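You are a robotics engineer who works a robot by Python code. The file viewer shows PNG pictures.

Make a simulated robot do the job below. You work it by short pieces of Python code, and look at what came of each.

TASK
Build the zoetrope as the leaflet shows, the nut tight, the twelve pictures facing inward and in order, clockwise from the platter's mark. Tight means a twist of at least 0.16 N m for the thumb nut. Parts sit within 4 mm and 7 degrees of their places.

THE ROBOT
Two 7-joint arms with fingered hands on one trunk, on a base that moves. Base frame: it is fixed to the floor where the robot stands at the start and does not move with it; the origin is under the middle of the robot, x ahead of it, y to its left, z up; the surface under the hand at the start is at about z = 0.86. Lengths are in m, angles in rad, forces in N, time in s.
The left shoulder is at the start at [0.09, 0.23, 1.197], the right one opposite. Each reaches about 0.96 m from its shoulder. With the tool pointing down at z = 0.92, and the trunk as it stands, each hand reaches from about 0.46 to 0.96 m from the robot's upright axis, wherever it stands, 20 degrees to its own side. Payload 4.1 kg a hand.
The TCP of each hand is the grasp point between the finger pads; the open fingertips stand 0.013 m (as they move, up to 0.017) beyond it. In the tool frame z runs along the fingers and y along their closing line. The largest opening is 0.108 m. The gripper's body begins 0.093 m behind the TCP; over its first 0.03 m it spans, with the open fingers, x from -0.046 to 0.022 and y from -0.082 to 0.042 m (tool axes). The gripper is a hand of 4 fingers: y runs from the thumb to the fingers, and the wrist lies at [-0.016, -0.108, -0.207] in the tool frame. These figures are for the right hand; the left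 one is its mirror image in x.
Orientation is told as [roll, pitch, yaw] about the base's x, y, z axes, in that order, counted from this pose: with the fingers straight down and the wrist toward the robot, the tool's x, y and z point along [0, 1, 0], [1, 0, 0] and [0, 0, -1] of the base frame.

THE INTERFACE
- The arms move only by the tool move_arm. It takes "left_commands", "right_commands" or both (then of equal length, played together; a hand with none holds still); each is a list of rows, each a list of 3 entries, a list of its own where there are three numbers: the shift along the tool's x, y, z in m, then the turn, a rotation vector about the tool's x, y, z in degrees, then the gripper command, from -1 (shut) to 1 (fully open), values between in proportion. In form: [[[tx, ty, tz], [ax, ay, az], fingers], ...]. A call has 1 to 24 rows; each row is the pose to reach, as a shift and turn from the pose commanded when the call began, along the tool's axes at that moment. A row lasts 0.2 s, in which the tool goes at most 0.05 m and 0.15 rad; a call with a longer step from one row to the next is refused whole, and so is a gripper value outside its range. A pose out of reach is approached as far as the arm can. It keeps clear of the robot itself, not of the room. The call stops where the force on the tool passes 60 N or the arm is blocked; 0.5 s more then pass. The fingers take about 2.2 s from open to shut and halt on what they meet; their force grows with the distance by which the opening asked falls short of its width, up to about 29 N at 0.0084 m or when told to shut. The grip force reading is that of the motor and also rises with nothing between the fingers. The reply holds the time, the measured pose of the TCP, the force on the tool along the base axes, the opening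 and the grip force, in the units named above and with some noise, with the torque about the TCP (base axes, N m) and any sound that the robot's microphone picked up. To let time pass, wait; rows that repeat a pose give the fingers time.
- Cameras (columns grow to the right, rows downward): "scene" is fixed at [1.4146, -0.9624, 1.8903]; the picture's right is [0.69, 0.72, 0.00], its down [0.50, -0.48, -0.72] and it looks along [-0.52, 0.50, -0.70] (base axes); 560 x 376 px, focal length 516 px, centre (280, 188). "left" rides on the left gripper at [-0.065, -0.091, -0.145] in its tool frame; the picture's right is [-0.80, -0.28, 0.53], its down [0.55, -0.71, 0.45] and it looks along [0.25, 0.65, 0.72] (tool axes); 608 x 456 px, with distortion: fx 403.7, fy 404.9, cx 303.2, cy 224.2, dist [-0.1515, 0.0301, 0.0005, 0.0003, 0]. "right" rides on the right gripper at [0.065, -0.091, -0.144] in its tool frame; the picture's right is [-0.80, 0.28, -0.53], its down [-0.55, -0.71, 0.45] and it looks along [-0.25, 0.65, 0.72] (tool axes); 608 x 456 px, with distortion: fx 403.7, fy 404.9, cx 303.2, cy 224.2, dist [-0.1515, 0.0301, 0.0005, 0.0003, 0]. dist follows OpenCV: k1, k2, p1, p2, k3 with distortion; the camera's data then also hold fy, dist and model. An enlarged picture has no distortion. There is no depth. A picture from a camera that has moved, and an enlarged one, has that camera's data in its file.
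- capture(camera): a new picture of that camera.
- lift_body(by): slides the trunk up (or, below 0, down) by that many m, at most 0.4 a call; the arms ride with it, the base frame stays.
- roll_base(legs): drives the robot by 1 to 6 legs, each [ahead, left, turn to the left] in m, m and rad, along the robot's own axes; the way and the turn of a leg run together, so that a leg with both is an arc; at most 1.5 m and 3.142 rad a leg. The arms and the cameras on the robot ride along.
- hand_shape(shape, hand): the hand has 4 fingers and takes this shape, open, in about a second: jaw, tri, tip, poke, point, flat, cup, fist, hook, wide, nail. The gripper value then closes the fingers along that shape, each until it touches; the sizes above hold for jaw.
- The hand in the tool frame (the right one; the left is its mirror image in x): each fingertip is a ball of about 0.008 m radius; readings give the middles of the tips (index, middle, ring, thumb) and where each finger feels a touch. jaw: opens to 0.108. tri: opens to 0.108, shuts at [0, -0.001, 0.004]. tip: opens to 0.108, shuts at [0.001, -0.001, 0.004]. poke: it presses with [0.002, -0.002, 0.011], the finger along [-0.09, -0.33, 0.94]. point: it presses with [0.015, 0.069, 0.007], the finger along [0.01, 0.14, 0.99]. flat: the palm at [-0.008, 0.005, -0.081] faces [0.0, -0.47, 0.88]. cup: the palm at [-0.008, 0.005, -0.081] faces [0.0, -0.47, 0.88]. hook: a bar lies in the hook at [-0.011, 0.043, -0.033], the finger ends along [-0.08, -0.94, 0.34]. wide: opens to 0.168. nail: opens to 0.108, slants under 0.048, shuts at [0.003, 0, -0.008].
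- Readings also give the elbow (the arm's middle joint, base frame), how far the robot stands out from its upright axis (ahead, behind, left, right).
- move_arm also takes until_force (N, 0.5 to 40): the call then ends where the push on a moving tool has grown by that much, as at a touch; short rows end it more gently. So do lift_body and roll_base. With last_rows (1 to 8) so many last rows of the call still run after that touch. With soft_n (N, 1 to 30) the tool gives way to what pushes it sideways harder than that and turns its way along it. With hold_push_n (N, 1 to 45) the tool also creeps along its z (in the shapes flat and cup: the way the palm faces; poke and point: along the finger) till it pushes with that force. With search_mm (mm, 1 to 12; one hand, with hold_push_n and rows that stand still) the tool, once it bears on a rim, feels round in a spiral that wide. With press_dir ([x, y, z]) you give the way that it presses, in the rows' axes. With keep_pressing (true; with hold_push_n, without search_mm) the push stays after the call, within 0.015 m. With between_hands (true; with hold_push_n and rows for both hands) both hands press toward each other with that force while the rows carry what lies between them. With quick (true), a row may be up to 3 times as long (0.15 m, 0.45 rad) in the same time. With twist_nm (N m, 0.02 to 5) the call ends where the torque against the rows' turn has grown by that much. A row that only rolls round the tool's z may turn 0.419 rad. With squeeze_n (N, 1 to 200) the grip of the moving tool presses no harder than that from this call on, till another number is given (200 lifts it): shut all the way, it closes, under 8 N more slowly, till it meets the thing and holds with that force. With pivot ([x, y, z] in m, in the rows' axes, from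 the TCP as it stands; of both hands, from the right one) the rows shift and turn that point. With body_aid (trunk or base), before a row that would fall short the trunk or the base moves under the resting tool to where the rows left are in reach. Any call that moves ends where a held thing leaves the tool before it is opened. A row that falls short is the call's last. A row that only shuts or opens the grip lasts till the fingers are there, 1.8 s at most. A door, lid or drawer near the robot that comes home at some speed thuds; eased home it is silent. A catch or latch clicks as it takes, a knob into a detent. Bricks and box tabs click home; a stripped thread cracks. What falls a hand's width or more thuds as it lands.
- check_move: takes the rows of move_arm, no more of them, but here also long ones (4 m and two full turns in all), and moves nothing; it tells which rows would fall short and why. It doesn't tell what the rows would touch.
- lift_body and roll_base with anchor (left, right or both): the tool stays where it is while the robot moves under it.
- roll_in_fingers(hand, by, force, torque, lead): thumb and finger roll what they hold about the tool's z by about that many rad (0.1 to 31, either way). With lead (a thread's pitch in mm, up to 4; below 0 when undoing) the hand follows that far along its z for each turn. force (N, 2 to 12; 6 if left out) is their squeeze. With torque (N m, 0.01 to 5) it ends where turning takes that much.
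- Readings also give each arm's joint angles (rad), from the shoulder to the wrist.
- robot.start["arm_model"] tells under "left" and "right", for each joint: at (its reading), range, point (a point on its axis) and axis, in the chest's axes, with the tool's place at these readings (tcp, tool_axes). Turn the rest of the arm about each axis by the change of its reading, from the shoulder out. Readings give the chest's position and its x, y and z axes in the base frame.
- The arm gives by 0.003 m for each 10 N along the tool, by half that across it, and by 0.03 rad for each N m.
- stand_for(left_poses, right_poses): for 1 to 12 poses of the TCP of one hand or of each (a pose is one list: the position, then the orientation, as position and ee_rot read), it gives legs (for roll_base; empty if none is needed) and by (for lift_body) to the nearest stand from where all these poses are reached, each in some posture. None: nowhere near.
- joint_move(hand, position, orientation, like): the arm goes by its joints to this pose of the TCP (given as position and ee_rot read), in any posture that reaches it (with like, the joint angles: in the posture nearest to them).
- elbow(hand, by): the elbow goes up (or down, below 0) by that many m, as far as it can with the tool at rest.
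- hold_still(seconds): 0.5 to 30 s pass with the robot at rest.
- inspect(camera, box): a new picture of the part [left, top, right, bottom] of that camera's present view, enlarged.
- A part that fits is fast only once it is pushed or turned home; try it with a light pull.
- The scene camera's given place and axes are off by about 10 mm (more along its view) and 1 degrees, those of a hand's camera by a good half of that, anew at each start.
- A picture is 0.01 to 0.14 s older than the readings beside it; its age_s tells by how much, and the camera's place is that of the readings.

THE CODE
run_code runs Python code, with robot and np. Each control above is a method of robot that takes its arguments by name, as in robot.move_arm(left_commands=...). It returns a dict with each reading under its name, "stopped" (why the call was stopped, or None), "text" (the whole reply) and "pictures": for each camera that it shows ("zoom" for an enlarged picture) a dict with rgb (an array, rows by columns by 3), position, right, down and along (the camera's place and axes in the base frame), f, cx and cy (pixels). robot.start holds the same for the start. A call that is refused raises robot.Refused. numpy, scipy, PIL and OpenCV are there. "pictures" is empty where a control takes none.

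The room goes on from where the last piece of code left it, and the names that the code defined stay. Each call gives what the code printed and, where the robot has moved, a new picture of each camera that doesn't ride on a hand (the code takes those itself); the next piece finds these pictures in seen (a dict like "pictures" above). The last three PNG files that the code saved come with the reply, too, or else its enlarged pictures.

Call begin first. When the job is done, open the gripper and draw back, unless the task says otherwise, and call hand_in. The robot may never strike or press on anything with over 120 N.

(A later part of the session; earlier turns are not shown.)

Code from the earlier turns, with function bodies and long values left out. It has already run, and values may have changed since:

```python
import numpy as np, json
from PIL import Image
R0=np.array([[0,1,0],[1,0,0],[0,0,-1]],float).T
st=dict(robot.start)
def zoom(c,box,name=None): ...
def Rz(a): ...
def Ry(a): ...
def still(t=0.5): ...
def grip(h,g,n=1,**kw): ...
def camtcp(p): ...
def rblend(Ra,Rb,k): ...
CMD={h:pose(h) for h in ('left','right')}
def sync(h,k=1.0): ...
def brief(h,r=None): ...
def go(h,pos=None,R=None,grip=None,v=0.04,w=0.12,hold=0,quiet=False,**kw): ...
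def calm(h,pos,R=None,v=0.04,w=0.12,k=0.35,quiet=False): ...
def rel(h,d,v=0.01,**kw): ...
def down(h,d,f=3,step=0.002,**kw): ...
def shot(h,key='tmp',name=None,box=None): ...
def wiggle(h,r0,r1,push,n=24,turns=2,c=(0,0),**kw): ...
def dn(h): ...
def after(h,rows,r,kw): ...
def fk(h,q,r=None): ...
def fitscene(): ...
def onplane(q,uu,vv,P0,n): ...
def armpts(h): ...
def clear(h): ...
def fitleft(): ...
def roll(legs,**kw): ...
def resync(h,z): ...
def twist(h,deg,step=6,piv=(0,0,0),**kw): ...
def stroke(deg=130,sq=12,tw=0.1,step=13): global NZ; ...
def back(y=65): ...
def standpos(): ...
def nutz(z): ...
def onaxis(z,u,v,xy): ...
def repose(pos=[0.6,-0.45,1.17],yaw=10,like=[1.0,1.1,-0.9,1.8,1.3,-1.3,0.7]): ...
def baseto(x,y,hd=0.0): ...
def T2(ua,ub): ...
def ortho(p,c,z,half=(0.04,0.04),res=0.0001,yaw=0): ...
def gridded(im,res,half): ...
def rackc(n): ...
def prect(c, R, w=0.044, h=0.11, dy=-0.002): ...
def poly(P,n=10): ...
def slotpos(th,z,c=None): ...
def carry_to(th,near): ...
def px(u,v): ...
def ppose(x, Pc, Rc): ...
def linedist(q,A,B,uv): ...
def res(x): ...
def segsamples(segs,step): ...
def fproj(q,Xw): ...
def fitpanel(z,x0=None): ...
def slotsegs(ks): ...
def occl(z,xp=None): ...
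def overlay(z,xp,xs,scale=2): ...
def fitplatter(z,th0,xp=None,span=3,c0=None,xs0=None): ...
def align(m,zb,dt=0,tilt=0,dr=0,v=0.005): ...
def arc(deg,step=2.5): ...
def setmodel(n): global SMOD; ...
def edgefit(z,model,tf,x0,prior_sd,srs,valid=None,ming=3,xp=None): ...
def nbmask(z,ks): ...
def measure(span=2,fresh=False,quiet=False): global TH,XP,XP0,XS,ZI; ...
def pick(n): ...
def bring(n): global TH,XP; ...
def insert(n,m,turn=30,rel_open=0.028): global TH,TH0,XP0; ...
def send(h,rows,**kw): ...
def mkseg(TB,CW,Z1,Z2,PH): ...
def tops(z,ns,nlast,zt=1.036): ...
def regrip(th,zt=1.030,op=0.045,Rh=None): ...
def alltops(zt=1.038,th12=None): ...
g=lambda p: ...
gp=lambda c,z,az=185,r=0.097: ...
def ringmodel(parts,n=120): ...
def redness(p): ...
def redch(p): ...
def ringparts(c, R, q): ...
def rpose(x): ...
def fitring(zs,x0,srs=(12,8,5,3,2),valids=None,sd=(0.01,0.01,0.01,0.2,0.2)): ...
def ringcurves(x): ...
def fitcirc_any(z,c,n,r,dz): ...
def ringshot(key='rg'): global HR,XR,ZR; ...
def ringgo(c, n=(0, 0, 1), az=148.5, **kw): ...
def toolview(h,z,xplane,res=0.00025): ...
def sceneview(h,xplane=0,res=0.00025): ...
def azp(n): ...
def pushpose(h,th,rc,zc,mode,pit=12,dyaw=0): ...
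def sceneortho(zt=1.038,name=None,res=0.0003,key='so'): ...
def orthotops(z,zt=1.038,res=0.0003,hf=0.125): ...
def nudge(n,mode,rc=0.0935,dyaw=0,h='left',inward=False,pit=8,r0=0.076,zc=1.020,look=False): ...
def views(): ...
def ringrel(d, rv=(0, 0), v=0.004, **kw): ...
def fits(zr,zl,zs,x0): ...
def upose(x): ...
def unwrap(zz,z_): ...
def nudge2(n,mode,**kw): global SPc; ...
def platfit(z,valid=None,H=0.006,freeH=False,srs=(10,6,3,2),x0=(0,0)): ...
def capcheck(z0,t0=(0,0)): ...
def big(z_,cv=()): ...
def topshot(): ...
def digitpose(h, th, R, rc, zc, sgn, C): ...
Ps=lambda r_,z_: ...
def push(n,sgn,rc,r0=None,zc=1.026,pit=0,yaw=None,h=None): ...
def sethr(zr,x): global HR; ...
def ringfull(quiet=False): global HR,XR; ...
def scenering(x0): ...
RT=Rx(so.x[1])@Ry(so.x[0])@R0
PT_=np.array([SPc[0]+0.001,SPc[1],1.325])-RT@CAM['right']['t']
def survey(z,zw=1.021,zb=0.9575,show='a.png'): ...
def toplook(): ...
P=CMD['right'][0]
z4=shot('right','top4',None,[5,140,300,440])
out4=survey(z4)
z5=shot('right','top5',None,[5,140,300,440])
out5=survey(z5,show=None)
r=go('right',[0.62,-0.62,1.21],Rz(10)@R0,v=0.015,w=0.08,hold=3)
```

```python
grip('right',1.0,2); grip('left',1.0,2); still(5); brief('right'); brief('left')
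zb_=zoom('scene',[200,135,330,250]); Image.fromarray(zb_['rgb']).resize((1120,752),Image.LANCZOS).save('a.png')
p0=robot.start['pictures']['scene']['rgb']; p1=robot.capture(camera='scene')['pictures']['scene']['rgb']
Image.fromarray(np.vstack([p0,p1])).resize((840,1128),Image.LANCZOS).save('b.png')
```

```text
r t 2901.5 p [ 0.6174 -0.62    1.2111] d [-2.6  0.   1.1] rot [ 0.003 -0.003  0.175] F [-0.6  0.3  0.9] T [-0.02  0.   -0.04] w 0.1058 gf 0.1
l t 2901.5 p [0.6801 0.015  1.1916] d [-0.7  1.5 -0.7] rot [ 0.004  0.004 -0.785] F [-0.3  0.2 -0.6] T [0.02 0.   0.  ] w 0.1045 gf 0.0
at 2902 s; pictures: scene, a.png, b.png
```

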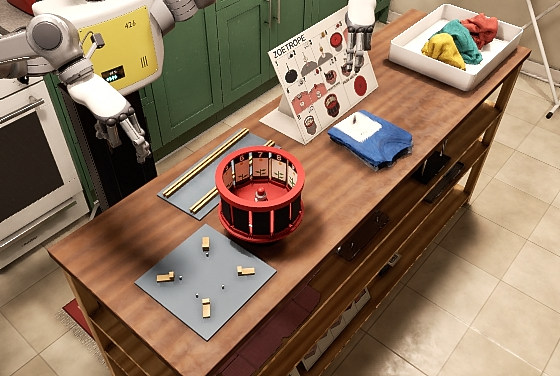

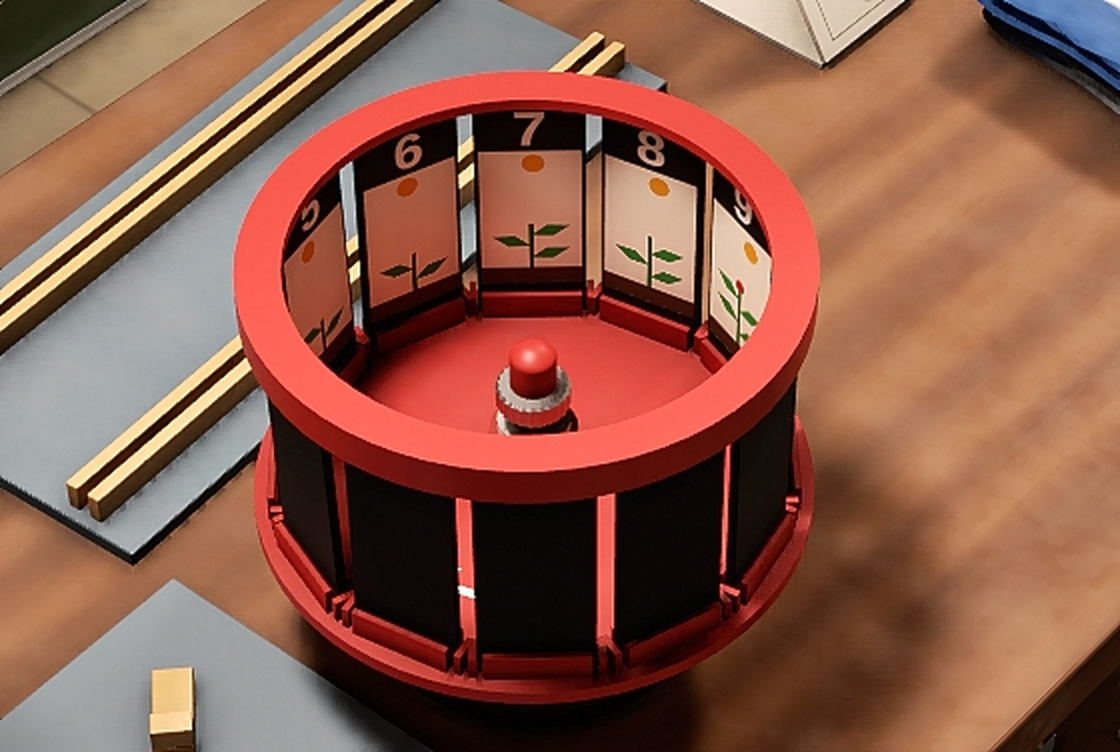

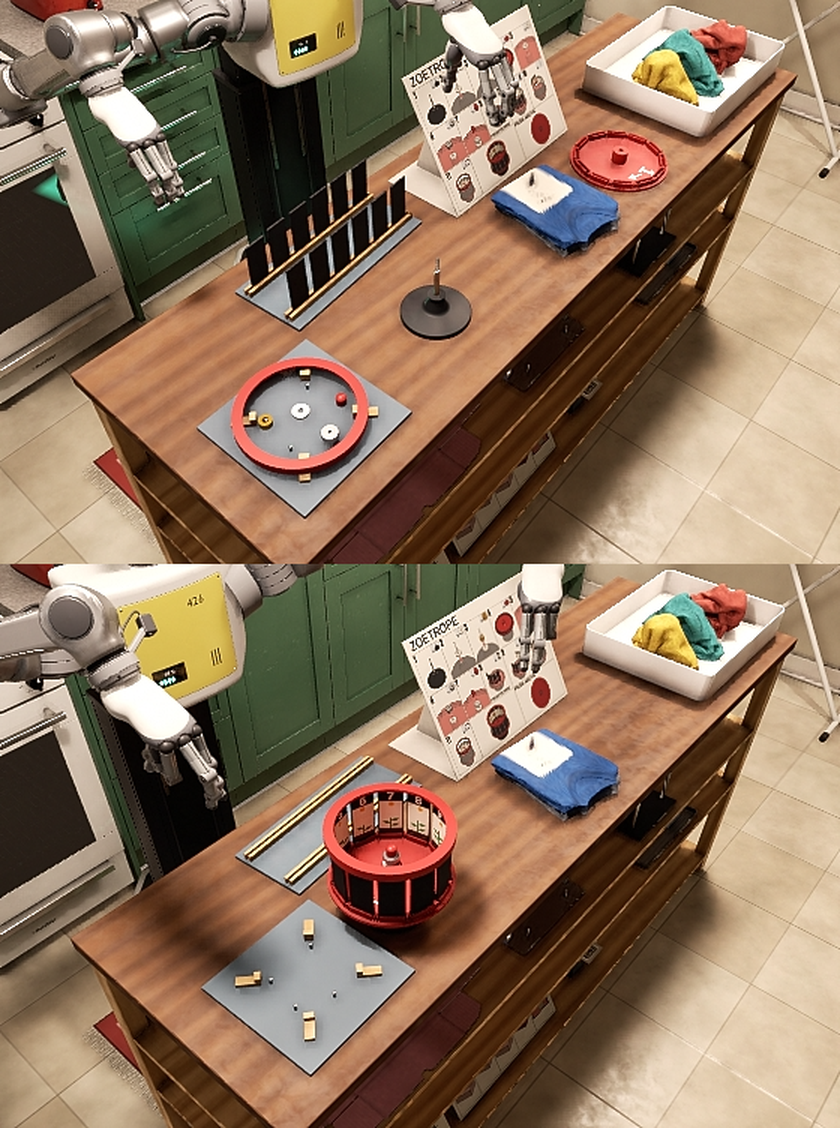

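Request:
hand_in()

```text
Handed in.
```

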